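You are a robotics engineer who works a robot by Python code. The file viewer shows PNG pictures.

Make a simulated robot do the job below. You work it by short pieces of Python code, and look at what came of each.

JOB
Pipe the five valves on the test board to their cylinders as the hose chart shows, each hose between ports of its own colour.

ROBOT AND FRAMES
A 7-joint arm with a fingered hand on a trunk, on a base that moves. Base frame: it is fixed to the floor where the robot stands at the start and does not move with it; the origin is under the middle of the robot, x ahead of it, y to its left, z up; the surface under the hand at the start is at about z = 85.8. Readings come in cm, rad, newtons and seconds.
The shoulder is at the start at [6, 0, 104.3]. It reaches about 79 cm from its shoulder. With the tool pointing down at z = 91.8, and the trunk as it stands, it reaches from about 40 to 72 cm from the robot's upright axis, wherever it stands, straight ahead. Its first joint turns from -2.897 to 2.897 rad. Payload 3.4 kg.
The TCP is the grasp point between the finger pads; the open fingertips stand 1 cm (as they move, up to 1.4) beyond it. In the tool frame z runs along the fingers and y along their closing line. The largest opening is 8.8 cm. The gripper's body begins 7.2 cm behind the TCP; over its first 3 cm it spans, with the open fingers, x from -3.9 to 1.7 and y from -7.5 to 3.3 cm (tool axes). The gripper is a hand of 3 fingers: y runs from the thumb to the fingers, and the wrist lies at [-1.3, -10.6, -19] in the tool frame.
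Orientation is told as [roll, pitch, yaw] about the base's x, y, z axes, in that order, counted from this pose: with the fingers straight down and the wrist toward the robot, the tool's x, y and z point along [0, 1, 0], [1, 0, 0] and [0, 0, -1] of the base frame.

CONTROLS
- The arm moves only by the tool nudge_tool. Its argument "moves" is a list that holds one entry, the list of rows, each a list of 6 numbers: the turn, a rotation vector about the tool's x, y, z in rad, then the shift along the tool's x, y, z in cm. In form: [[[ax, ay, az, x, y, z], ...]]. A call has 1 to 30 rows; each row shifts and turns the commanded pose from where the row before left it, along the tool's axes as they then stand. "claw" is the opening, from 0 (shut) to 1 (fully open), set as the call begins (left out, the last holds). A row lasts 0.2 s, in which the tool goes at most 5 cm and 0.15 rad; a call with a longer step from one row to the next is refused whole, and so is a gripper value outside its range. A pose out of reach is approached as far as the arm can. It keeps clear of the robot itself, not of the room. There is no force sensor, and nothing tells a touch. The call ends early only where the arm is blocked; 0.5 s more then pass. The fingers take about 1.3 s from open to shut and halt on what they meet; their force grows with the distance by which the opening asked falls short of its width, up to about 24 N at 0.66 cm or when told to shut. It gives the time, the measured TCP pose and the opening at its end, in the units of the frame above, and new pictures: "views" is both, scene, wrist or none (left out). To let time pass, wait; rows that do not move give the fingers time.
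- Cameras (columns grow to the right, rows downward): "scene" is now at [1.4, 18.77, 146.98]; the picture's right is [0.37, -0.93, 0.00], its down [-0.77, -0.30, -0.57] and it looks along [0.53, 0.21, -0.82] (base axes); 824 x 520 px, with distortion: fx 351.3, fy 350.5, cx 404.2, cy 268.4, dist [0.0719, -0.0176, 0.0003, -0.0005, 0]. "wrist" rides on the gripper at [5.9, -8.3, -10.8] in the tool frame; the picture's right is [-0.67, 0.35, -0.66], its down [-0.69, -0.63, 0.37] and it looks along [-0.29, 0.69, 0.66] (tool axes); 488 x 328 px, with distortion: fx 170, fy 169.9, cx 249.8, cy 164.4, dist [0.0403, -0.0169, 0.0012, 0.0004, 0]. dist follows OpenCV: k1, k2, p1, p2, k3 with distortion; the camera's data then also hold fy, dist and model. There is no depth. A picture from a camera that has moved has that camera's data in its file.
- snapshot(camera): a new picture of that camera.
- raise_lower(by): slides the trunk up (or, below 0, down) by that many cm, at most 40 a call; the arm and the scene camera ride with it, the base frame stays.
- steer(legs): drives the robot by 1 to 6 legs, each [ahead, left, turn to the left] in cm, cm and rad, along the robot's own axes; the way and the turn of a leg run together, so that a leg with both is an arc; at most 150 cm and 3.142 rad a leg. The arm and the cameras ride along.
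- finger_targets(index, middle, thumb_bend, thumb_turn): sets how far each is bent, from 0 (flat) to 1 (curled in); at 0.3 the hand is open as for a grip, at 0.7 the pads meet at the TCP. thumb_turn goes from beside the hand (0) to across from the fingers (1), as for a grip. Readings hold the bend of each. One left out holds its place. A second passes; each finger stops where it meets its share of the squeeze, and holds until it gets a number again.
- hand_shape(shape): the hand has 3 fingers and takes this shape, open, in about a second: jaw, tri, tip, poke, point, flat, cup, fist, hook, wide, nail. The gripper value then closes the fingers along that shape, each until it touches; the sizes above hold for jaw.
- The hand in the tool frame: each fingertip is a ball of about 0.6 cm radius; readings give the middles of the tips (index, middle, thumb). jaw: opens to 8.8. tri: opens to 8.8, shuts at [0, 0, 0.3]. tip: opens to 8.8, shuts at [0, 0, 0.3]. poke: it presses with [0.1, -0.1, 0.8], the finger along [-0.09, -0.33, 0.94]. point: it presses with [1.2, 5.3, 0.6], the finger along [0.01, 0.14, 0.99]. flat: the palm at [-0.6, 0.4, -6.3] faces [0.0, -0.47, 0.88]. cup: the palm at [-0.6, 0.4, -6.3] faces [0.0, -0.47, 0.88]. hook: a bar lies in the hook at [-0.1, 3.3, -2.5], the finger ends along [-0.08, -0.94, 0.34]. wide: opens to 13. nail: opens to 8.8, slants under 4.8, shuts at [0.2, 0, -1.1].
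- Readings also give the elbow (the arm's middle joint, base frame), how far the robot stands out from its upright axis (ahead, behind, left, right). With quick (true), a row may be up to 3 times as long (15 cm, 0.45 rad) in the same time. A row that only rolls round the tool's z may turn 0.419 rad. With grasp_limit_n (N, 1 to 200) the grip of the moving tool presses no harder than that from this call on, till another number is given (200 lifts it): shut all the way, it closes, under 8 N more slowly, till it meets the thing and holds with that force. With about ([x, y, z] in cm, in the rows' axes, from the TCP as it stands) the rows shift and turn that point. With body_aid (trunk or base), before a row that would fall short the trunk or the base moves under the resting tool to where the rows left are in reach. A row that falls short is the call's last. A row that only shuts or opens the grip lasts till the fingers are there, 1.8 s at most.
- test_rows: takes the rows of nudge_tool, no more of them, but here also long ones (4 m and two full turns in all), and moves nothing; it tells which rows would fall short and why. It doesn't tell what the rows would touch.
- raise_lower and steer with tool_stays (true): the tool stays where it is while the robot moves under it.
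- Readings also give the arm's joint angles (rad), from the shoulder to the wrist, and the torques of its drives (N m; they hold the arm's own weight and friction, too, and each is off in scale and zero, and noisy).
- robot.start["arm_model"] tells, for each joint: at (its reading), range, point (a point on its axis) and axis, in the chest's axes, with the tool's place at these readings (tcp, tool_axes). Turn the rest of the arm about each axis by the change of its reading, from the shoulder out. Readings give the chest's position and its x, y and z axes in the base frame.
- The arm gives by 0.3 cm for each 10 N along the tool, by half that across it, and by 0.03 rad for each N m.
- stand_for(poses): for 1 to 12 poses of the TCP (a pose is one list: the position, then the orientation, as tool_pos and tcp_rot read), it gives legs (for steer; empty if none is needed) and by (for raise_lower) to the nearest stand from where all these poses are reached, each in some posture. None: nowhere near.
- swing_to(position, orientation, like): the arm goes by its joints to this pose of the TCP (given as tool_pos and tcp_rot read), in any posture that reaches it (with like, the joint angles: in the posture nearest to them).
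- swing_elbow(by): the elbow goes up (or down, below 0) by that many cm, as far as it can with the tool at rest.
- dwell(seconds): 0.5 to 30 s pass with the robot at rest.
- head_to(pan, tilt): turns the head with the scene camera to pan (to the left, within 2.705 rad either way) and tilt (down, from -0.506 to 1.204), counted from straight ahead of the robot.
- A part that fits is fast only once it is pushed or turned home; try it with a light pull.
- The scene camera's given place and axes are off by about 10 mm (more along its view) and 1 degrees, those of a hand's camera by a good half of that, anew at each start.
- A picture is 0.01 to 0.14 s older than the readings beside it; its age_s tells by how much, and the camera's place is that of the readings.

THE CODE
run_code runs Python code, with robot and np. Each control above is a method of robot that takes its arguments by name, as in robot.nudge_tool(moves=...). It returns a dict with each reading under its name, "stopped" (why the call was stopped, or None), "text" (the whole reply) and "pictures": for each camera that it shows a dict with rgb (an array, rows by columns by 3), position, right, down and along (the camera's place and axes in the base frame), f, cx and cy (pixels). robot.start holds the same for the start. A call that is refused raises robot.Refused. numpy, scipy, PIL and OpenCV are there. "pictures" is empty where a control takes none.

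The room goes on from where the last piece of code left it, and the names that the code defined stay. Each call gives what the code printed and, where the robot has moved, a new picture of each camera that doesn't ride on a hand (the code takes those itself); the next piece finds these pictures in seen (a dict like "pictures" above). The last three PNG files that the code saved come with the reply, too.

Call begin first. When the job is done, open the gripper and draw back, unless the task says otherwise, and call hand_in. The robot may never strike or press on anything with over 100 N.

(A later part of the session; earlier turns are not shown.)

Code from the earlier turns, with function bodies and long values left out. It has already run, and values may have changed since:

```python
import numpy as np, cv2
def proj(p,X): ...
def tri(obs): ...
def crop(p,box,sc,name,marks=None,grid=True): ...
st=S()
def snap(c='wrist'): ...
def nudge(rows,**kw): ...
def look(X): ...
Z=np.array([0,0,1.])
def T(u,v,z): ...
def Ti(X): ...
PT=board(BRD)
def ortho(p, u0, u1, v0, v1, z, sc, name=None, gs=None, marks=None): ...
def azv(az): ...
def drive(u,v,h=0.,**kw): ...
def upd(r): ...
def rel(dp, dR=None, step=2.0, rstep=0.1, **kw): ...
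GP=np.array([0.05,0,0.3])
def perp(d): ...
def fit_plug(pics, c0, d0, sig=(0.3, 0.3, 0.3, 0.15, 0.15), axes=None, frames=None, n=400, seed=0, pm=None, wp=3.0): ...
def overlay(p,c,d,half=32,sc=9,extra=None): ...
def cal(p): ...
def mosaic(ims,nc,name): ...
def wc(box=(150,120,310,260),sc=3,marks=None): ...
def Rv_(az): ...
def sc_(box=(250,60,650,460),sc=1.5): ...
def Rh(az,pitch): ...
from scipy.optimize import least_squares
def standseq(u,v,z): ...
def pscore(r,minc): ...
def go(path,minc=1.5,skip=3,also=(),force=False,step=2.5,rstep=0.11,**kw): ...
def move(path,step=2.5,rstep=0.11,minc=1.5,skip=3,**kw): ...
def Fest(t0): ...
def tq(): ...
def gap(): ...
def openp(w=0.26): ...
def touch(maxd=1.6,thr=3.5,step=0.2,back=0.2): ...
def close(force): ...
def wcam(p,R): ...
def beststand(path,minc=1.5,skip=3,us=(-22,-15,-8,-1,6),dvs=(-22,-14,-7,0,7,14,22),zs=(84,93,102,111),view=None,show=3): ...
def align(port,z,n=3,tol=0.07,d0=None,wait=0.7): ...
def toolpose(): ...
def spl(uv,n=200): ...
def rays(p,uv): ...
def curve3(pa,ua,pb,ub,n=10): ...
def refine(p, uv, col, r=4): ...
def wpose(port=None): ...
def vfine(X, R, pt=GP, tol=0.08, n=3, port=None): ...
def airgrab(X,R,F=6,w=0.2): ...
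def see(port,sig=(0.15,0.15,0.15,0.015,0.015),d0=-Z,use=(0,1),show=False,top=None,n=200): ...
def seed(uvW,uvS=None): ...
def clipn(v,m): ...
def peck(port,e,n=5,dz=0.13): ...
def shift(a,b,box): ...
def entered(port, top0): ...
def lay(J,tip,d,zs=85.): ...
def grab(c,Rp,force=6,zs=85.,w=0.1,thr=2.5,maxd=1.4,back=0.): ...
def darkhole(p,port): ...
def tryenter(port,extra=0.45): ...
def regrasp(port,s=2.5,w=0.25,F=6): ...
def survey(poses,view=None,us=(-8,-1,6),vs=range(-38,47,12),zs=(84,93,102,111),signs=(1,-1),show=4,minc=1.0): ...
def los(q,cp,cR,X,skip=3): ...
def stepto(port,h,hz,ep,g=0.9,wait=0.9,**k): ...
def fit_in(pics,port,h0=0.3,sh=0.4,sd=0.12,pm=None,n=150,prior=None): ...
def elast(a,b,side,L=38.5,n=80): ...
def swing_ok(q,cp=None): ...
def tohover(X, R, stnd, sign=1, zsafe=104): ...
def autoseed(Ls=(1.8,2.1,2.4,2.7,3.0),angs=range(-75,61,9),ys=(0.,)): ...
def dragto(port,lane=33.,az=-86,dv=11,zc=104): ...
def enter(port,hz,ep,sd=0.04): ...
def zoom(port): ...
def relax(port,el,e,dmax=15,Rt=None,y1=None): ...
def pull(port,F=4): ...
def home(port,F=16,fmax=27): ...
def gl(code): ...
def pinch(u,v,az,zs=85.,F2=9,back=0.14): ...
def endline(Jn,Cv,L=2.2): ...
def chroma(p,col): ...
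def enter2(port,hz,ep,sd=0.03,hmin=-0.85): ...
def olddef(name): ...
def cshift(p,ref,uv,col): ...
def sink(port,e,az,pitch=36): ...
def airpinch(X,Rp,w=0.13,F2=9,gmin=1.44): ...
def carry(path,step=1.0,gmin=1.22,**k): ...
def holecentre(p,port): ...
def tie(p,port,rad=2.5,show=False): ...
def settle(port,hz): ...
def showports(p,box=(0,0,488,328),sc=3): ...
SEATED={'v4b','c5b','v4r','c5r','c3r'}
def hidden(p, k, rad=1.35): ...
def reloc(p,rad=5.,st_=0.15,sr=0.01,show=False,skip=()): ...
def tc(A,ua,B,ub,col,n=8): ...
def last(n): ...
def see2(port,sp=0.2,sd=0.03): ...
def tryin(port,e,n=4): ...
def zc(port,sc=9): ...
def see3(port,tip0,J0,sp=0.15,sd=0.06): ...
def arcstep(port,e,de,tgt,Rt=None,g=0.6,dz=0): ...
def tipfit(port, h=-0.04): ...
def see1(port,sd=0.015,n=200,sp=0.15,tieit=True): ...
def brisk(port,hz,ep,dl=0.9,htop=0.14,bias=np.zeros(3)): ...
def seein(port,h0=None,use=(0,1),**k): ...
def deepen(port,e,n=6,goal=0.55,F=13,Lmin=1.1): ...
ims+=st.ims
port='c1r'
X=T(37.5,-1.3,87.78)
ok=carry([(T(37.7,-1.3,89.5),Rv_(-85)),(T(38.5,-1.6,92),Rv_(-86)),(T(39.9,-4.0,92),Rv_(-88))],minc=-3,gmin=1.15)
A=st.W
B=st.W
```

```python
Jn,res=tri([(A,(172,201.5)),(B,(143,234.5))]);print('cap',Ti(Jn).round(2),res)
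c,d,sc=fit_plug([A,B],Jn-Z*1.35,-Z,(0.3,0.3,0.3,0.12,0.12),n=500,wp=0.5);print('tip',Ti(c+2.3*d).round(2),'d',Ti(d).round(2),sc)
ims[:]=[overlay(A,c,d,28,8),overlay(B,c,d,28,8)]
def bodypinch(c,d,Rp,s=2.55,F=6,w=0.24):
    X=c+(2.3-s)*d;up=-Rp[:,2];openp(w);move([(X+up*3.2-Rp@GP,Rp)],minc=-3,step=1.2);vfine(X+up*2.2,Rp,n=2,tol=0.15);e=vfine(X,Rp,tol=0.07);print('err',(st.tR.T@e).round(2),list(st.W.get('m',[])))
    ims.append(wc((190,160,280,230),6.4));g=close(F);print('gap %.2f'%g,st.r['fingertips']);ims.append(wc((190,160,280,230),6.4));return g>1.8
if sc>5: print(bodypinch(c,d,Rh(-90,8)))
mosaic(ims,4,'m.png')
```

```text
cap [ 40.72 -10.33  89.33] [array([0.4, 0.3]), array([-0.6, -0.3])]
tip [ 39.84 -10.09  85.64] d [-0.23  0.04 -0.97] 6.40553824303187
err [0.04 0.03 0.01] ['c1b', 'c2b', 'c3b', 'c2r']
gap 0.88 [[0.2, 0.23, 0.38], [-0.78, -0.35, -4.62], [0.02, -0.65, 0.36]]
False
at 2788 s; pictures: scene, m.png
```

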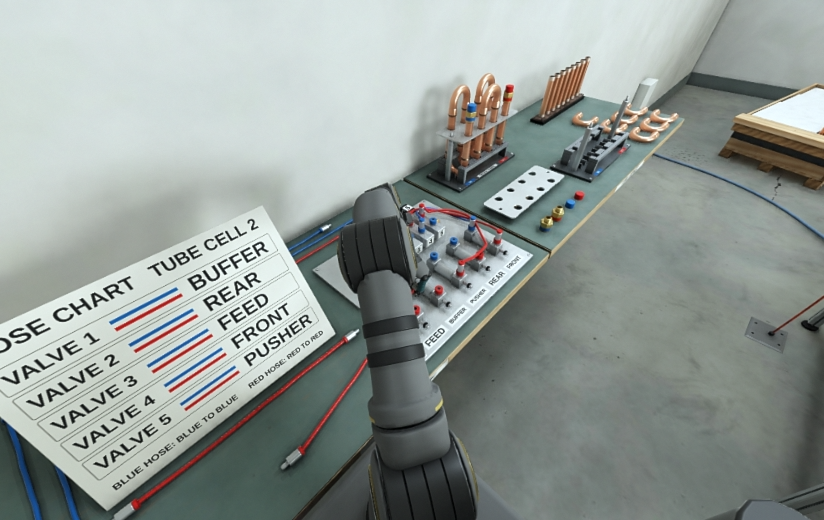

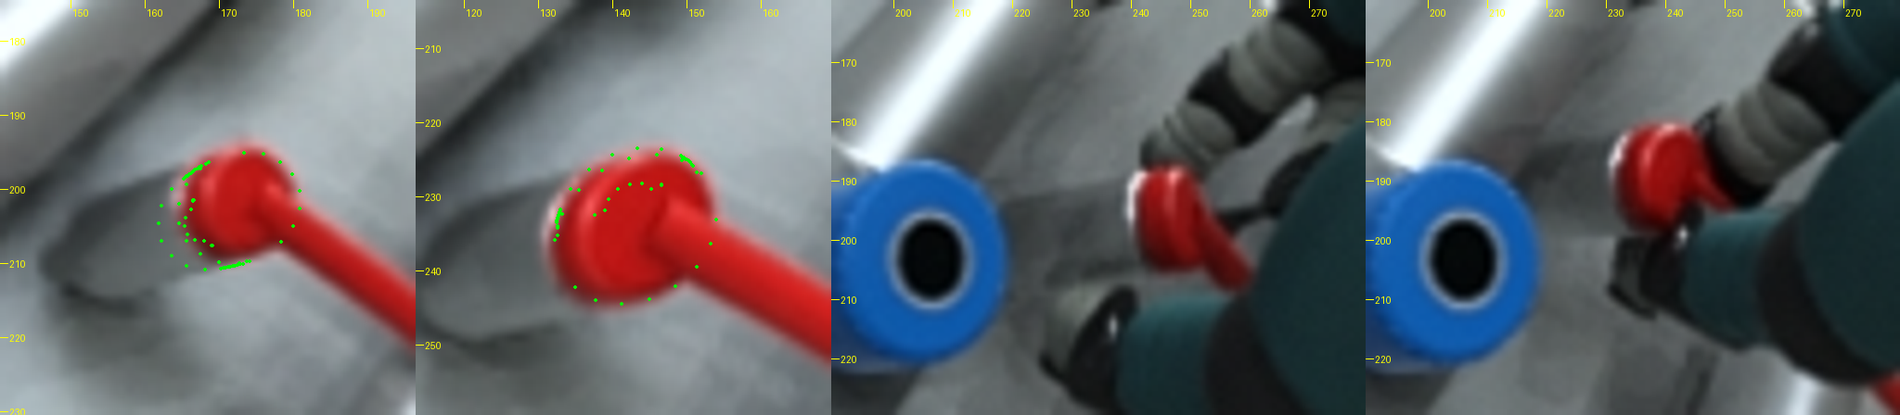

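```python
print('old tip',Ti(tri([(A,(148,211)),(B,(113,244.5))])[0]).round(2))
nudge([[0]*6]*3,claw=0.24,grasp_limit_n=200);upd(robot.dwell(seconds=0.6));rel(Z*3.5,step=1)
move([(T(42,-8.5,93),Rv_(-90))],minc=-1);wpose();A=st.W;print(list(A.get('m',[])))
move([(T(38,-8,93),Rv_(-90))],minc=-1);wpose();B=st.W;print(list(B.get('m',[])))
mosaic([crop(A,(130,140,260,260),7,None),crop(B,(110,170,240,290),7,None)],2,'m.png')
```

```text
old tip [ 41.83 -11.25  86.79]
['c1b', 'c2b', 'c2r', 'c3b']
['c1b', 'c2b', 'c2r']
at 2793 s; pictures: scene, m.png
```

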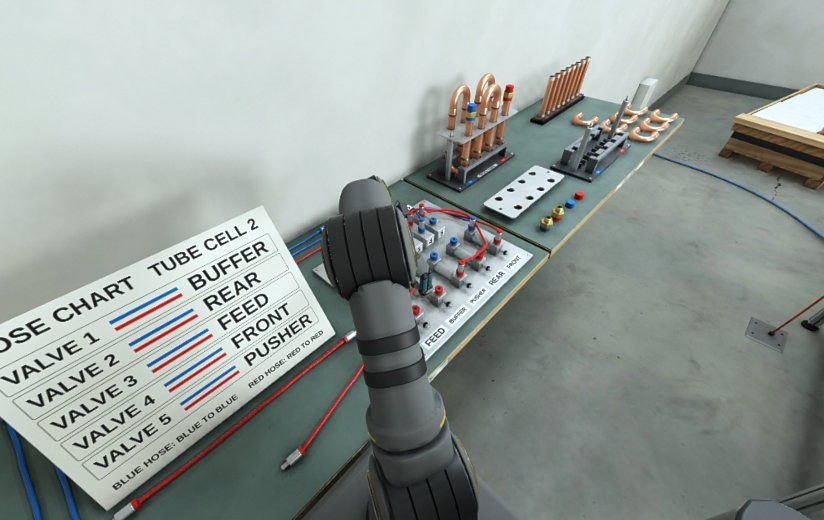

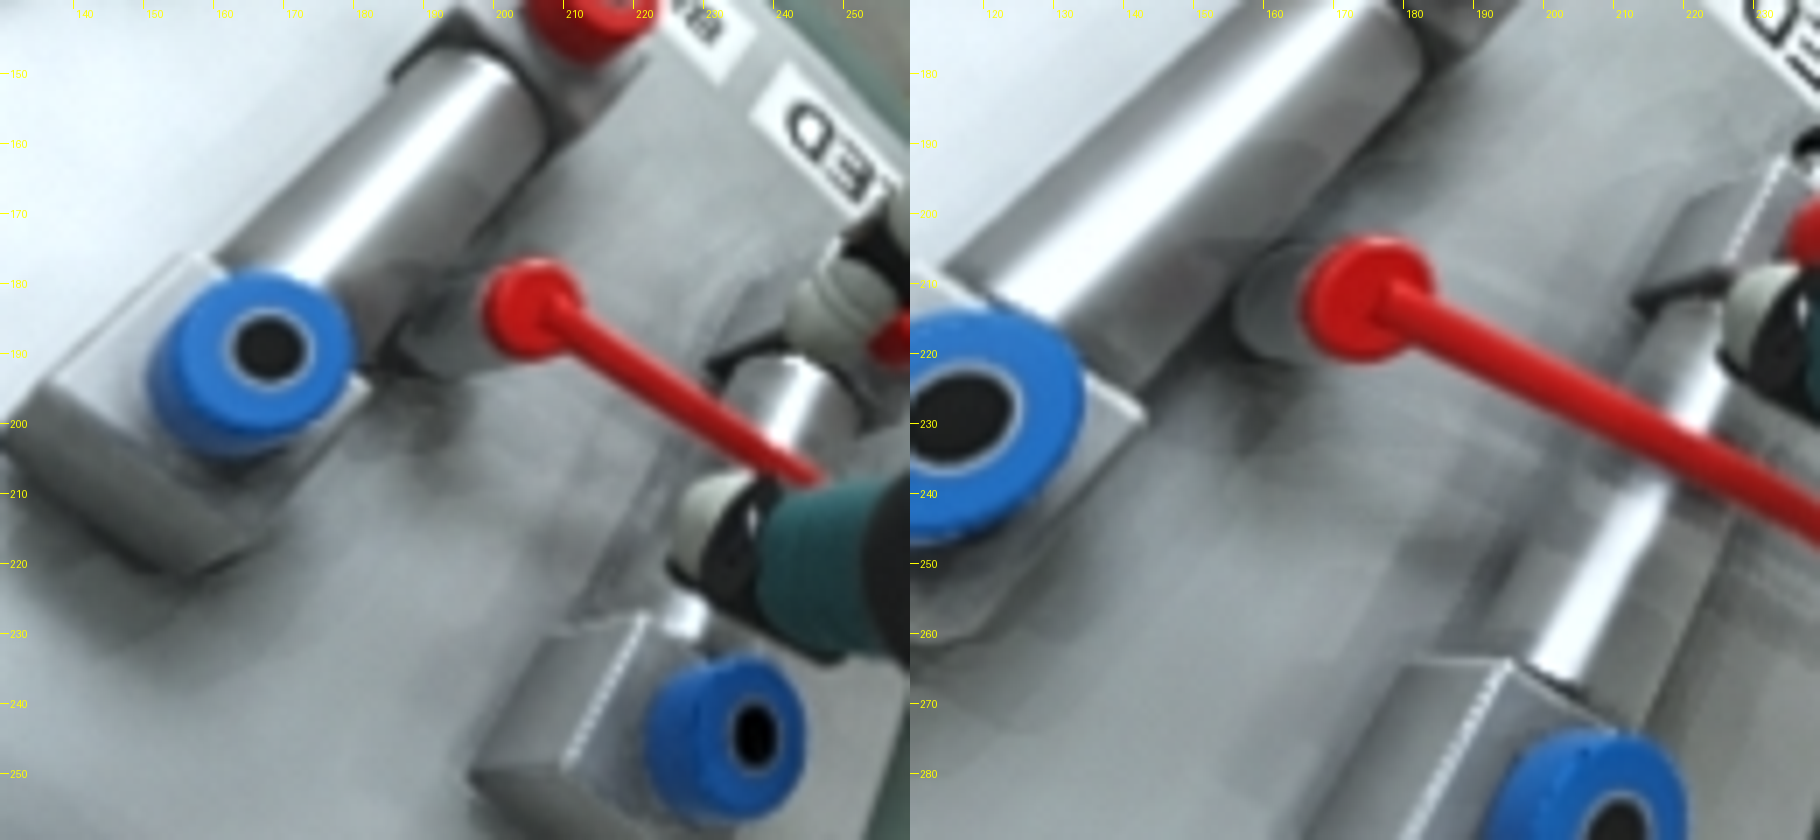

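```python
Jn,res=tri([(A,(206.5,183.3)),(B,(176,212))]);print('cap',Ti(Jn).round(2),res)
Bn,res=tri([(A,(192.5,187.3)),(B,(163,213.8))]);print('bot',Ti(Bn).round(2),res)
d0=(Bn-Jn)/np.linalg.norm(Bn-Jn)
c,d,sc=fit_plug([A,B],Jn+d0*1.57,d0,(0.1,0.1,0.1,0.05,0.05),n=300,wp=3);print('tip',Ti(c+2.3*d).round(2),'J',Ti(c-1.57*d).round(2),'d',Ti(d).round(2),sc)
ims[:]=[overlay(A,c,d,28,8),overlay(B,c,d,28,8)];mosaic(ims,2,'m.png')
```

```text
cap [ 40.92 -11.19  89.48] [array([0.1, 0.1]), array([-0.1, -0.1])]
bot [ 40.77 -11.59  86.83] [array([0.2, 0.2]), array([-0.2, -0.2])]
tip [ 41.09 -11.89  85.72] J [ 40.84 -11.13  89.5 ] d [ 0.07 -0.2  -0.98] 5.010909986270257
at 2793 s; pictures: m.png
```

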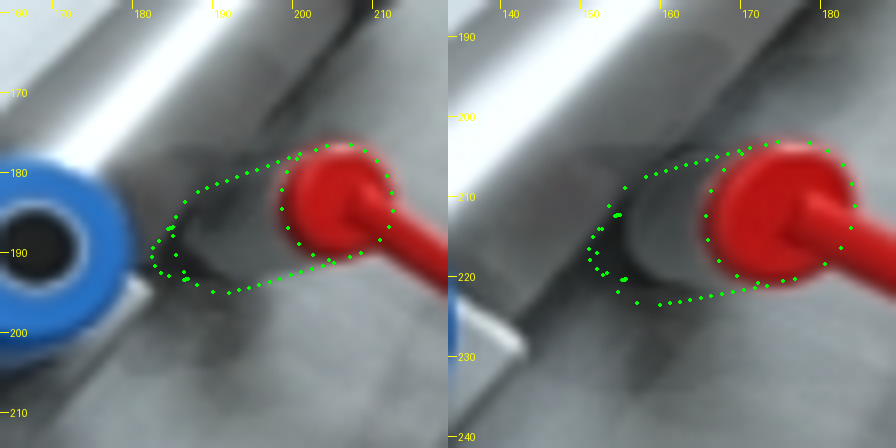

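```python
ims[:]=[];ok=bodypinch(Jn+d0*1.57,d0,Rv_(-90),s=2.65,w=0.22);print(ok)
if ok: rel(Z*1,step=0.4);print(gap());nudge([[0]*6]*2,claw=0.,grasp_limit_n=10);rel(Z*3,step=0.6);print(gap(),st.r['fingertips']);ims.append(wc((190,160,280,230),6.4))
mosaic(ims,4,'m.png')
```

```text
err [ 0.01 -0.04 -0.05] ['c1b', 'c2b', 'c3b', 'c2r']
gap 2.15 [[0.05, 0.96, 0.41], [-0.74, -0.2, -4.77], [0.02, -1.19, 0.3]]
True
2.15
1.9300000000000002 [[-0.02, 0.89, 0.29], [-0.69, -0.14, -4.91], [-0.03, -1.04, 0.16]]
at 2804 s; pictures: scene, m.png
```

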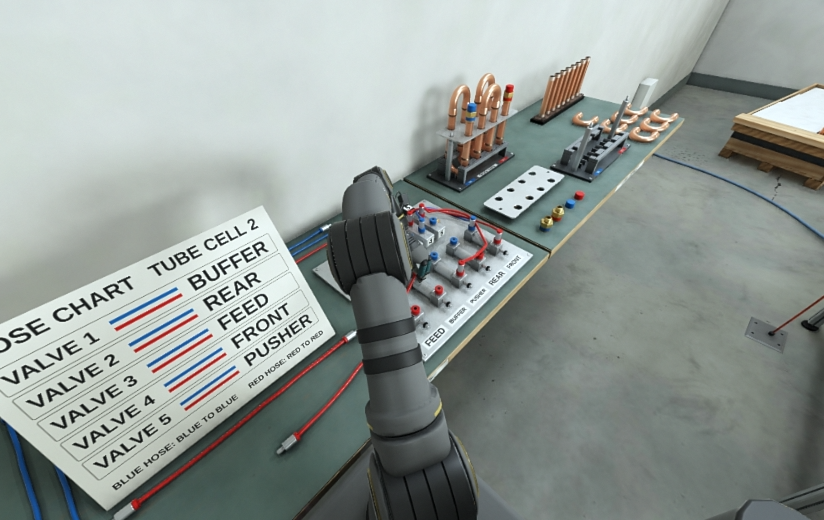

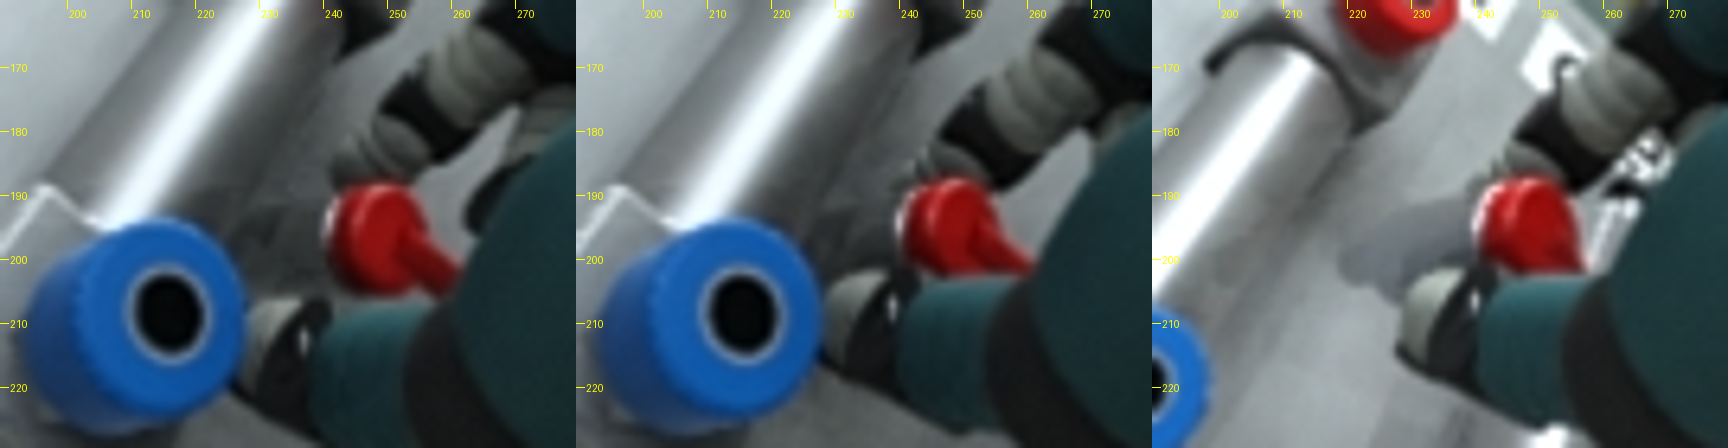

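```python
def seebody(port,sd=0.08,sa=0.2):
    wpose(port);ft=np.array(st.r['fingertips']);P=st.tp+st.tR@((ft[0]+ft[2])/2);d0=st.tR@st.bd;c0=P+d0*(st.bs-2.3)
    c,d,sc=fit_plug([st.W],c0,d0,(sa,0.07,0.07,sd,sd),n=300,wp=2.);st.bd=st.tR.T@d;tip=c+2.3*d;st.bs=float((tip-P)@d);st.c=c;st.d=d;st.sc=sc
    r=(tip-st.W['position']);r/=np.linalg.norm(r);hz=(tip-PT[port])[2];ep=tip-r*hz/r[2]-PT[port];st.ray=r
    st.ims=[overlay(st.W,c,d,32,7,[PT[port]])];print('tip',Ti(tip-PT[port]).round(2),'d',Ti(d)[:2].round(2),'s %.2f sc %.1f'%(st.bs,sc),'gap %.2f'%gap());return tip-PT[port]
st.bd=Rv_(-90).T@d0;st.bs=2.65
carry([(T(39,-9,96),Rh(-92,8)),(PT[port]+Z*4.6+T(0.5,0,0),Rh(-92,8))],gmin=1.7,minc=-3);upd(robot.dwell(seconds=0.5))
e=seebody(port,0.15,0.3);ims[:]=st.ims;e=seebody(port);ims+=st.ims+[wc((190,160,280,230),6.4)];mosaic(ims,3,'m.png')
```

```text
1.93 1.96 
tip [ 0.73 -0.74  1.26] d [ 0.08 -0.25] s 3.11 sc 5.8 gap 1.96
tip [ 0.85 -0.86  1.45] d [ 0.1  -0.25] s 2.96 sc 6.1 gap 1.96
at 2808 s; pictures: scene, m.png
```

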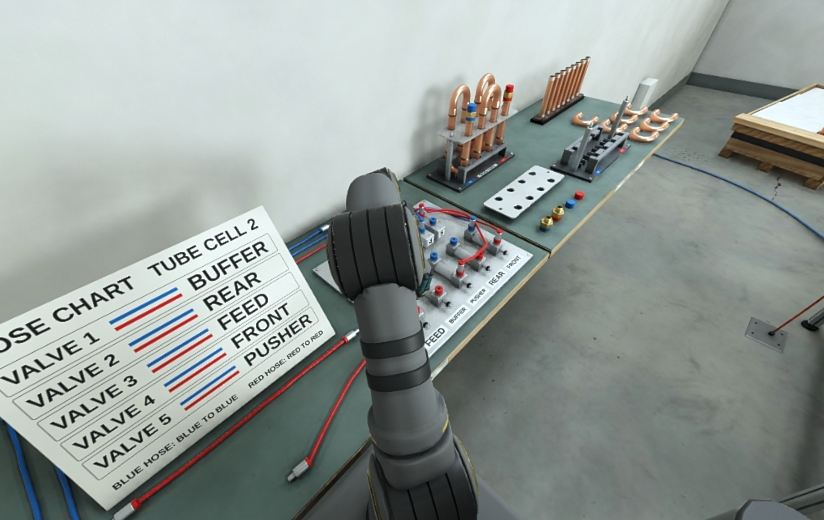

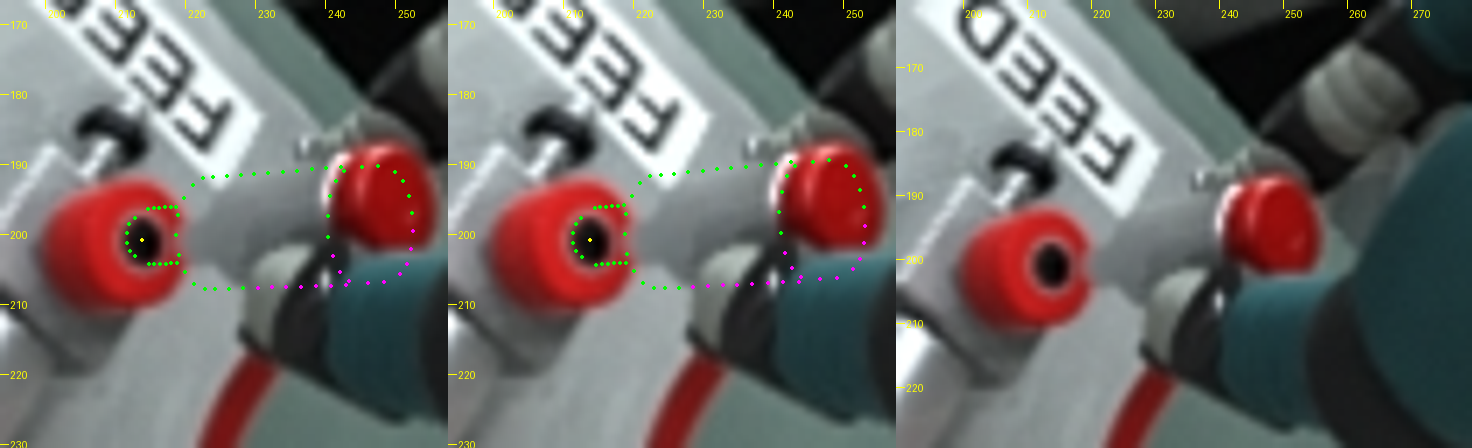

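```python
def bodyfrom(uJ,uT,p=None):
    p=p or st.W;ft=np.array(st.r['fingertips']);P=st.tp+st.tR@((ft[0]+ft[2])/2);d0=st.tR@st.bd;a,b=perp(d0)
    def pose(x):
        d=d0+x[0]*a+x[1]*b;d/=np.linalg.norm(d);return P+x[2]*a+x[3]*b+d*x[4],d
    def f(x):
        tip,d=pose(x);return np.r_[(proj(p,tip-3.87*d)-uJ)/0.5,(proj(p,tip)-uT)/0.5,x[2:4]/0.1,(x[4]-2.65)/0.25,x[:2]/0.4]
    r=least_squares(f,[0,0,0,0,2.65]);tip,d=pose(r.x);st.bd=st.tR.T@d;st.bs=r.x[4];print('tip',Ti(tip-PT[port]).round(2),'d',Ti(d).round(2),'x',r.x.round(2),'res',r.fun[:4].round(1));return tip,d
st.bd=Rv_(-90).T@d0
tip,d=bodyfrom((249.5,194.3),(220.3,201.2));ims[:]=[overlay(st.W,tip-2.3*d,d,32,7,[PT[port]])]
c,d,sc=fit_plug([st.W],tip-2.3*d,d,(0.05,0.05,0.05,0.025,0.025),n=200,wp=3.);print(Ti(c+2.3*d-PT[port]).round(2),Ti(d).round(2),sc);ims.append(overlay(st.W,c,d,32,7,[PT[port]]));mosaic(ims,3,'m.png')
```

```text
tip [ 0.47 -0.18  1.59] d [-0.    0.02 -1.  ] x [-0.02 -0.05  0.12  0.1   2.72] res [0.1 0.4 0.1 0.2]
[ 0.48 -0.17  1.61] [-0.   -0.01 -1.  ] 5.486054934908174
at 2808 s; pictures: m.png
```

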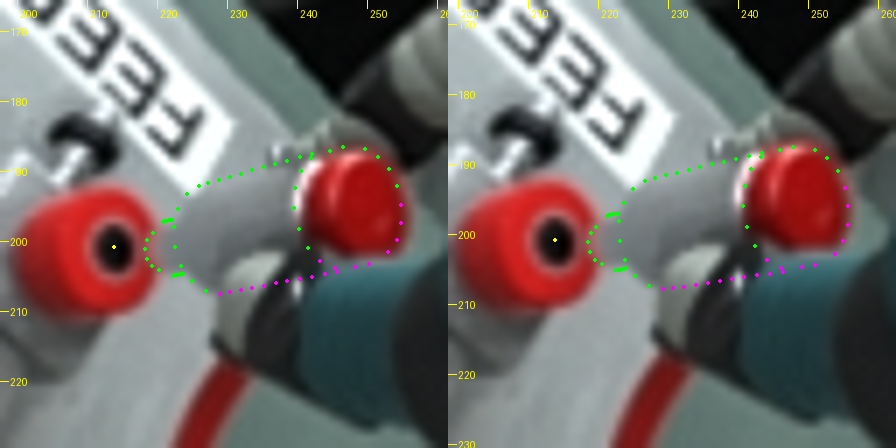

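```python
def bodyin(port,tip):
    tt=st.tR.T@(tip-st.tp);ims[:]=[]
    for h in (0.9,0.5,0.3,0.12,-0.05):
        tip=st.tp+st.tR@tt;r=tip-st.W['position'];r/=np.linalg.norm(r);rel(PT[port]+r*h/r[2]-tip,step=0.15);wpose(port)
        if h==0.3: st.t0=tq()
        if h<0.6: ims.append(zc(port,7.5))
    for k in range(4):
        tip=st.tp+st.tR@tt;e=tip-PT[port];f=Fest(st.t0);print(Ti(e).round(2),Ti(f).round(1),gap())
        if f[2]>6 or k==3: break
        rel(-Z*0.17,step=0.17);wpose(port);ims.append(zc(port,7.5))
    st.h=-e[2];mosaic(ims,4,'m.png')
bodyin(port,c+2.3*d)
```

```text
[-0.05 -0.05 -0.06] [0.4 0.4 0.4] 1.96
[-0.03  0.02 -0.22] [0.4 0.  1.9] 1.96
[-0.06  0.02 -0.33] [0.6 0.4 2.9] 1.96
[-0.09  0.02 -0.5 ] [0.8 0.5 4.4] 1.96
at 2816 s; pictures: scene, m.png
```

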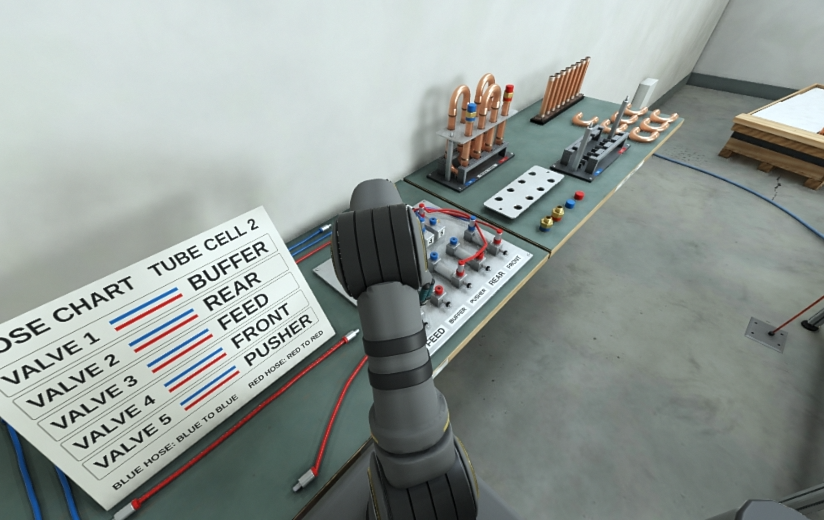

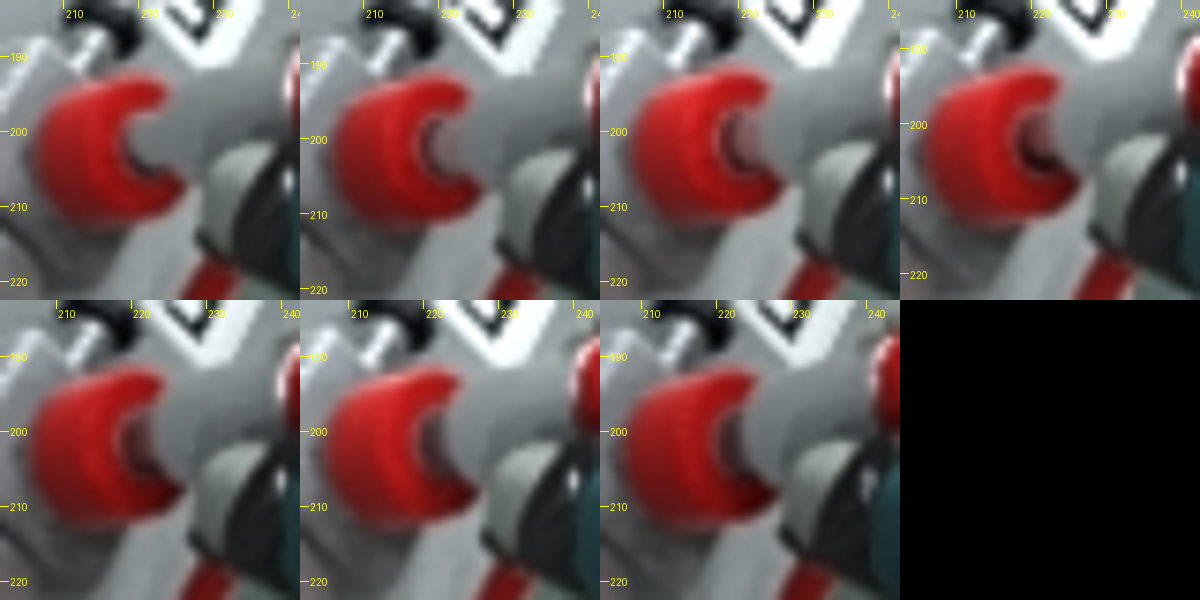

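```python
ims[:]=[];st.held=False;st.h=0.35;home(port);ok=pull(port);print(ok)
if ok: SEATED.add(port);rel(Z*7,step=1.5);wpose()
mosaic(ims,4,'m.png')
```

```text
[(0.22, 0), (0.27, 2), (0.4, 7), (0.55, 8), (0.6, 10), (0.97, 8), (1.07, 10), (1.2, 15), (1.33, 15)] [[0.27, 1.0, 0.3], [-0.69, -0.14, -4.91], [-0.3, -1.04, 0.17]]
pull [-2.2, -5.7, -5.8] gap 2.21
depth 1.28 top off [0.04 0.08] tool top [0.09 0.05 1.21] pinch-J [ 0.04 -0.09  0.91] gap 3.53 sc 218 dark 0.00
True
at 2838 s; pictures: scene, m.png
```

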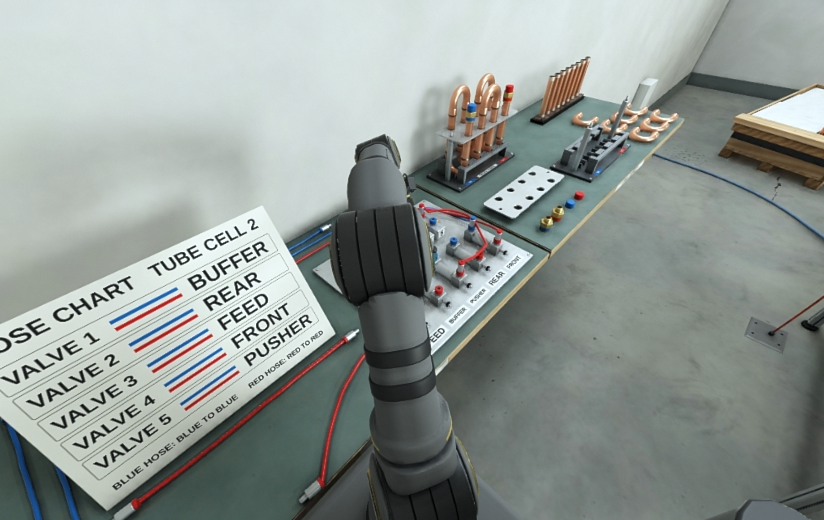

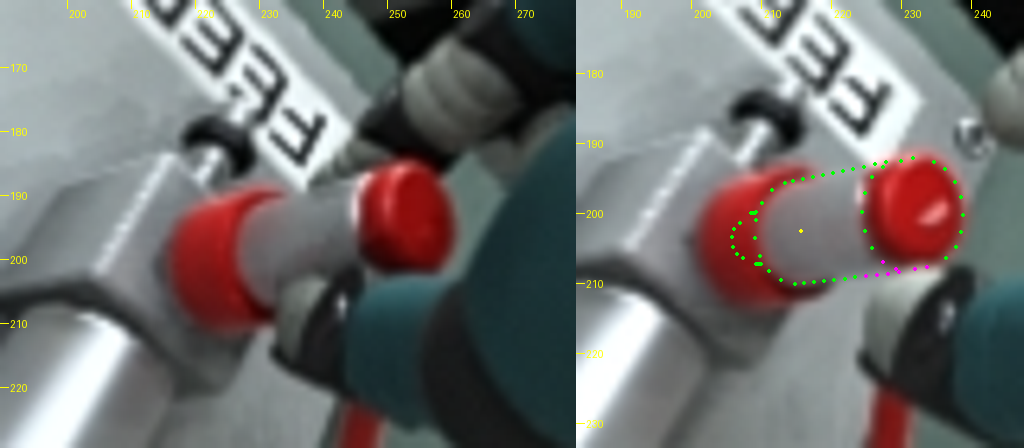

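```python
s=cal(snap('scene'));S=reloc(s,2.,0.1,0.003);ortho(S,22,40,15,36,85.5,30,'a.png')
def archpath(root,port,azs,rs,zs,yaws,pitch=10):
    R_=Ti(PT[root]);return [(T(R_[0]+r*np.cos(np.radians(a)),R_[1]+r*np.sin(np.radians(a)),z),Rh(y,pitch)) for a,r,z,y in zip(azs,rs,zs,yaws)]
P3=archpath('c1r','v3r',(102,90,70,45,20,-10,-33),(30,25,21,19,20,22,24),(96,103,106,107,107,106,103),(120,125,125,115,95,65,38))
o=survey([(T(28,25,86),Rv_(118))]+P3+[(PT['v3r']-azv(32)*2.1+Z*6.5,Rh(32,16)),(PT['v3r']-azv(32)*1.5+Z*2,Rh(32,16))],us=(-8,-1,6),vs=range(-26,23,8),zs=(93,100,107),signs=(1,-1),show=6)
```

```text
1.81 (-1, -26, 107) 1 0.71 0.57 (np.float64(2.333568569955977), 'self') [-0.47  0.8  -0.27  1.24 -0.54  1.22  1.41] 
    1.79 (-1, -26, 100) 1 0.43 0.67 (np.float64(1.8881736142961039), 'self') [-0.5   0.73 -0.33  1.15 -0.49  1.35  1.29] 
    1.74 (-1, -18, 107) 1 0.7 0.44 (np.float64(2.232571114507535), 'self') [-0.38  0.74 -0.35  1.36 -0.53  1.07  1.3 ] 
    1.72 (-1, -18, 100) 1 0.71 0.53 (np.float64(2.245660199113148), 'self') [-0.45  0.67 -0.47  1.28 -0.44  1.19  1.15] 
    1.69 (6, -10, 93) 1 0.36 0.68 (np.float64(1.7839532053255445), 'self') [-0.72  0.39 -0.93  1.57 -0.38  1.1   0.92] 
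    1.65 (-8, -18, 107) 1 0.35 0.38 (4.0, 'table', 3) [-0.2   1.07 -0.19  0.75 -0.54  1.3   1.18]
at 2838 s; pictures: a.png
```

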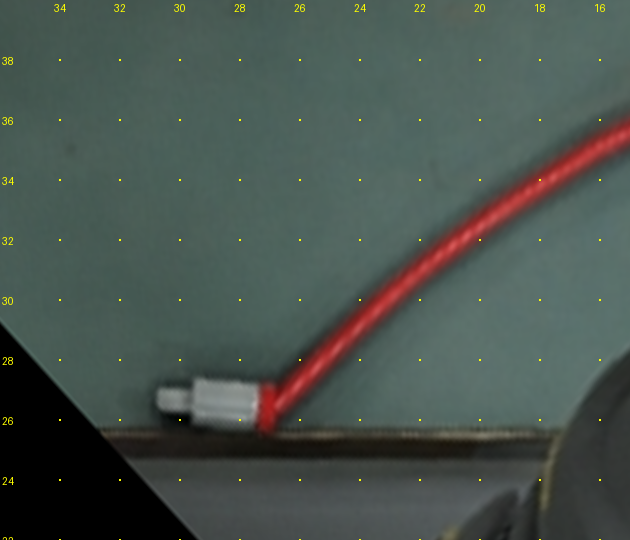

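```python
P3=archpath('c1r','v3r',(102,90,70,45,20,-10,-33),(30,25,21,19,20,22,24),(96,103,106,107,107,106,103),(135,138,135,120,97,67,40))
o=survey([(T(28,25,86),Rv_(135))]+P3+[(PT['v3r']-azv(32)*2.1+Z*6.5,Rh(32,16)),(PT['v3r']-azv(32)*1.5+Z*2,Rh(32,16))],us=(-4,-1,3),vs=range(-26,0,6),zs=(100,107),signs=(1,),show=3)
tohover(T(28,25,91.5),Rv_(135),o[0][1]);wpose();print(list(st.W.get('m',[])));ortho(st.W,23,36,19,32,85.55,55,'a.png')
```

```text
1.78 (3, -26, 100) 1 0.63 0.48 (np.float64(1.4901479977424463), 'self') [-0.62  0.57 -0.41  1.41 -0.5   1.28  1.35] 
    1.75 (-1, -26, 100) 1 0.47 0.46 (np.float64(2.402191289610144), 'self') [-0.53  0.73 -0.39  1.15 -0.45  1.34  1.27] 
    1.64 (3, -26, 107) 1 0.77 0.37 (np.float64(1.7857720508550905), 'self') [-0.54  0.66 -0.29  1.49 -0.57  1.16  1.49] 
base [  3.267 -25.87    0.014]
swung [-1.25  0.48  0.04  1.56 -0.58  0.6   0.91] dq 0.02 (5.5, 'rack', 9)
at [28.  25.  91.4] [-1.25  0.47  0.03  1.58 -0.57  0.58  0.9 ]
[]
at 2849 s; pictures: scene, a.png
```

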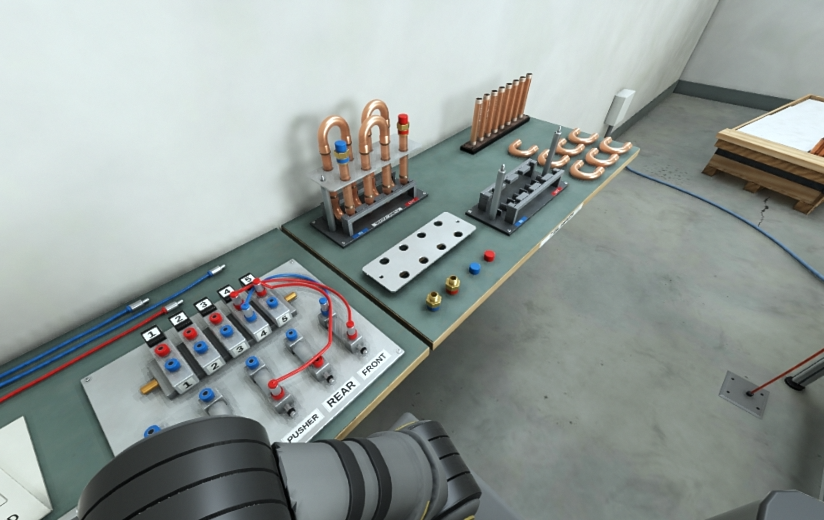

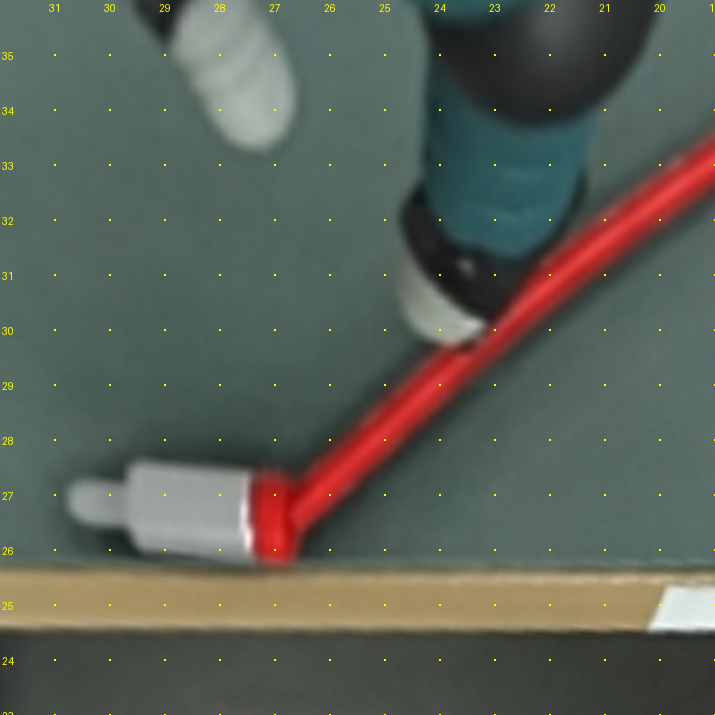

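```python
ok=pinch(28.27,24.87,133,zs=85,back=0.06,F2=8);print(ok,st.r['fingertips'])
```

```text
touch at z 85.52 F 6.2
err [0.06 0.04 0.08] open 1.60
gap 1.54 [[0.02, 0.7, 0.31], [-0.67, -0.22, -4.88], [0.02, -0.84, 0.21]]
1.54 1.54 1.54
True [[0.02, 0.7, 0.31], [-0.67, -0.22, -4.88], [0.02, -0.84, 0.21]]
at 2866 s; pictures: scene, m.png
```

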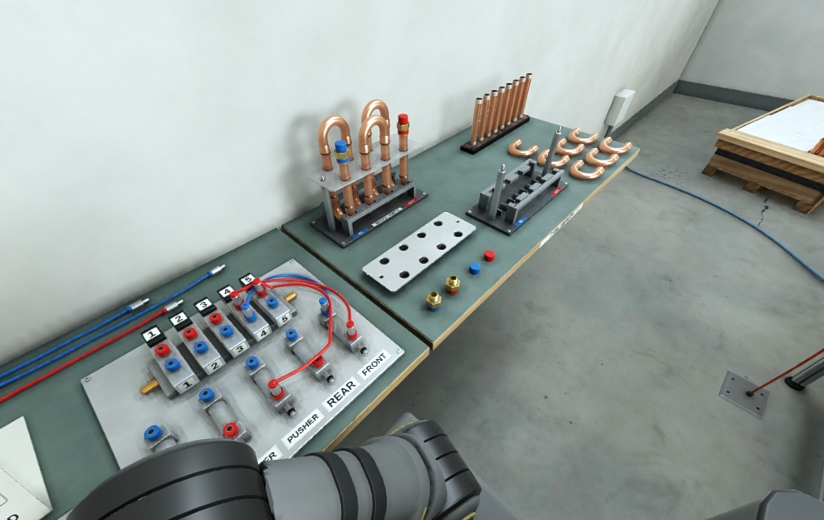

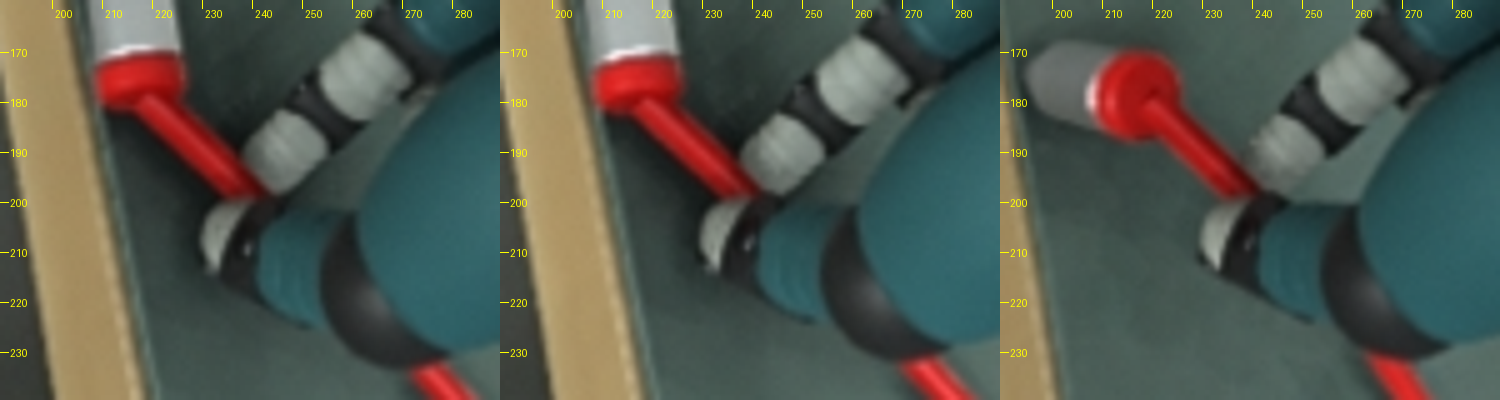

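```python
nudge([[0]*6]*3,claw=0.,grasp_limit_n=9.5);upd(robot.dwell(seconds=0.6));print(gap(),st.r['fingertips'])
look(T(46,-8,90));ims[:]=[]
ok=carry(P3[:2],step=1.2,minc=0.8);ims.append(sc_((100,100,660,520),1.1))
if ok: ok=carry(P3[2:4],step=1.2,minc=0.8);ims.append(sc_((100,100,660,520),1.1));ims.append(wc((100,90,400,328),1.95))
mosaic(ims,3,'m.png')
```

```text
1.54 [[0.02, 0.7, 0.31], [-0.67, -0.22, -4.88], [0.02, -0.84, 0.21]]
path: end q [-1.28  0.44  0.01  1.47 -0.62  0.81  0.8 ] clear (10.4, 'table', 3) self 0.4
Traceback (most recent call last):
  File "code385", line 3, in <module>
    ok=carry(P3[:2],step=1.2,minc=0.8);ims.append(sc_((100,100,660,520),1.1))
  File "code293", line 3, in carry
    move([w],step=step,rstep=0.06,**k);g=gap();print('%.2f'%g,end=' ')
    ~~~~^^^^^^^^^^^^^^^^^^^^^^^^^^^^^^
  File "code136", line 2, in move
    if not safe(path,minc,skip): raise RuntimeError('path refused')
                                 ^^^^^^^^^^^^^^^^^^^^^^^^^^^^^^^^^^
RuntimeError: path refused
at 2868 s; pictures: scene
```

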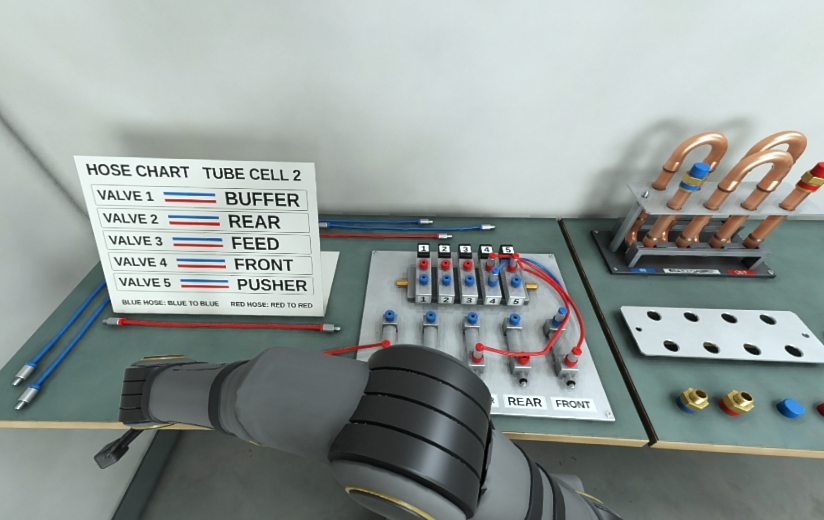

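```python
drive(-1,-26,tool_stays=True);print(gap());ims[:]=[]
ok=carry(P3[:2],step=1.2,minc=0.2);ims.append(sc_((100,100,660,520),1.1))
if ok: ok=carry(P3[2:4],step=1.2,minc=0.2);ims.append(sc_((100,100,660,520),1.1));ims.append(wc((100,90,400,328),1.95))
mosaic(ims,3,'m.png')
```

```text
base [ -1.184 -25.851   0.009]
1.54
1.54 1.54 
1.54 1.54
at 2880 s; pictures: scene, m.png
```

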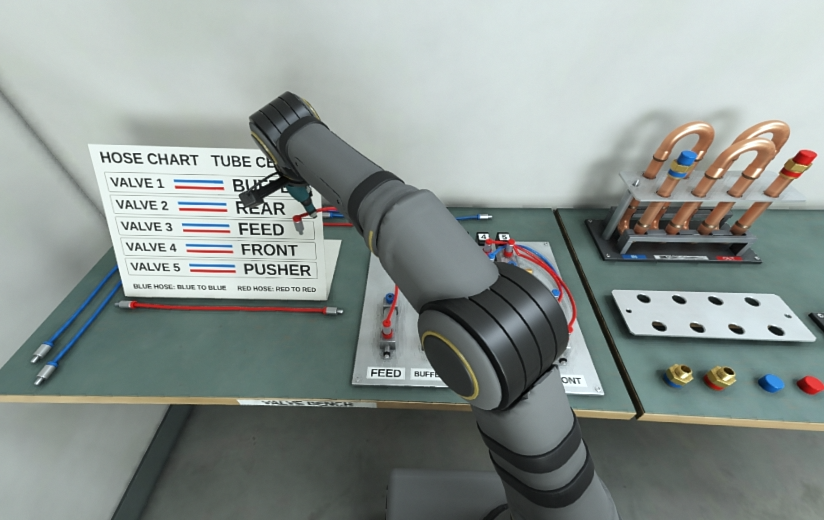

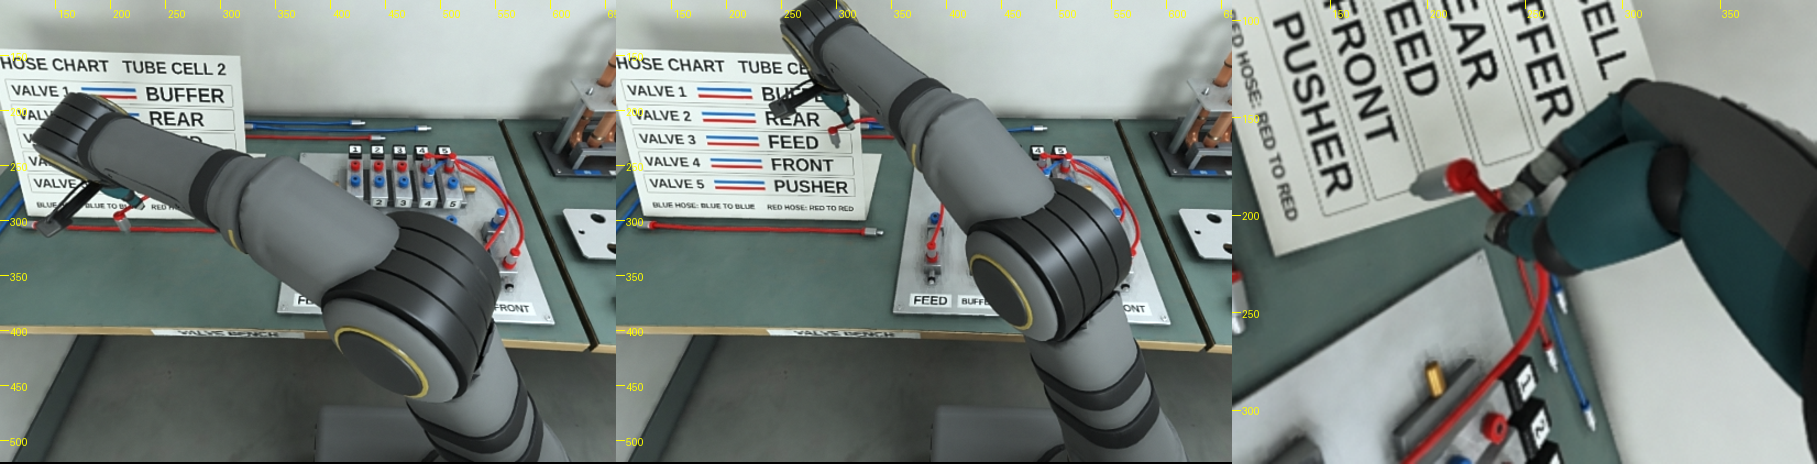

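```python
ims[:]=[];port='v3r';st.held=True
ok=carry(P3[4:6],step=1.2,minc=0.2);ims.append(sc_((300,150,660,420),1.7))
if ok: ok=carry(P3[6:]+[(PT[port]-azv(34)*2.5+Z*7,Rh(34,16))],step=1.0,minc=0.2);ims.append(sc_((300,150,660,420),1.7));ims.append(wc((100,90,400,328),1.95))
upd(robot.dwell(seconds=0.8));wpose(port);autoseed(ys=(-0.5,0,0.5));st.y0=float(st.top[1]);st.Lp=None;hz,ep=see1(port,sd=0.03);ims+=st.ims;print(holecentre(st.W,port))
mosaic(ims,3,'m.png')
```

```text
1.47 1.47 
1.47 1.47 
seed [ 2.49 -0.02 -0.16] sc 6.4 L 2.49
h 2.59 plane err [-0.02 -1.76] d [0.01 0.03] sc 6.4 top [ 2.49 -0.02 -0.16] yfree -0.02
(array([-0.637,  0.195]), np.float64(0.20370866358280182))
at 2894 s; pictures: scene, m.png
```

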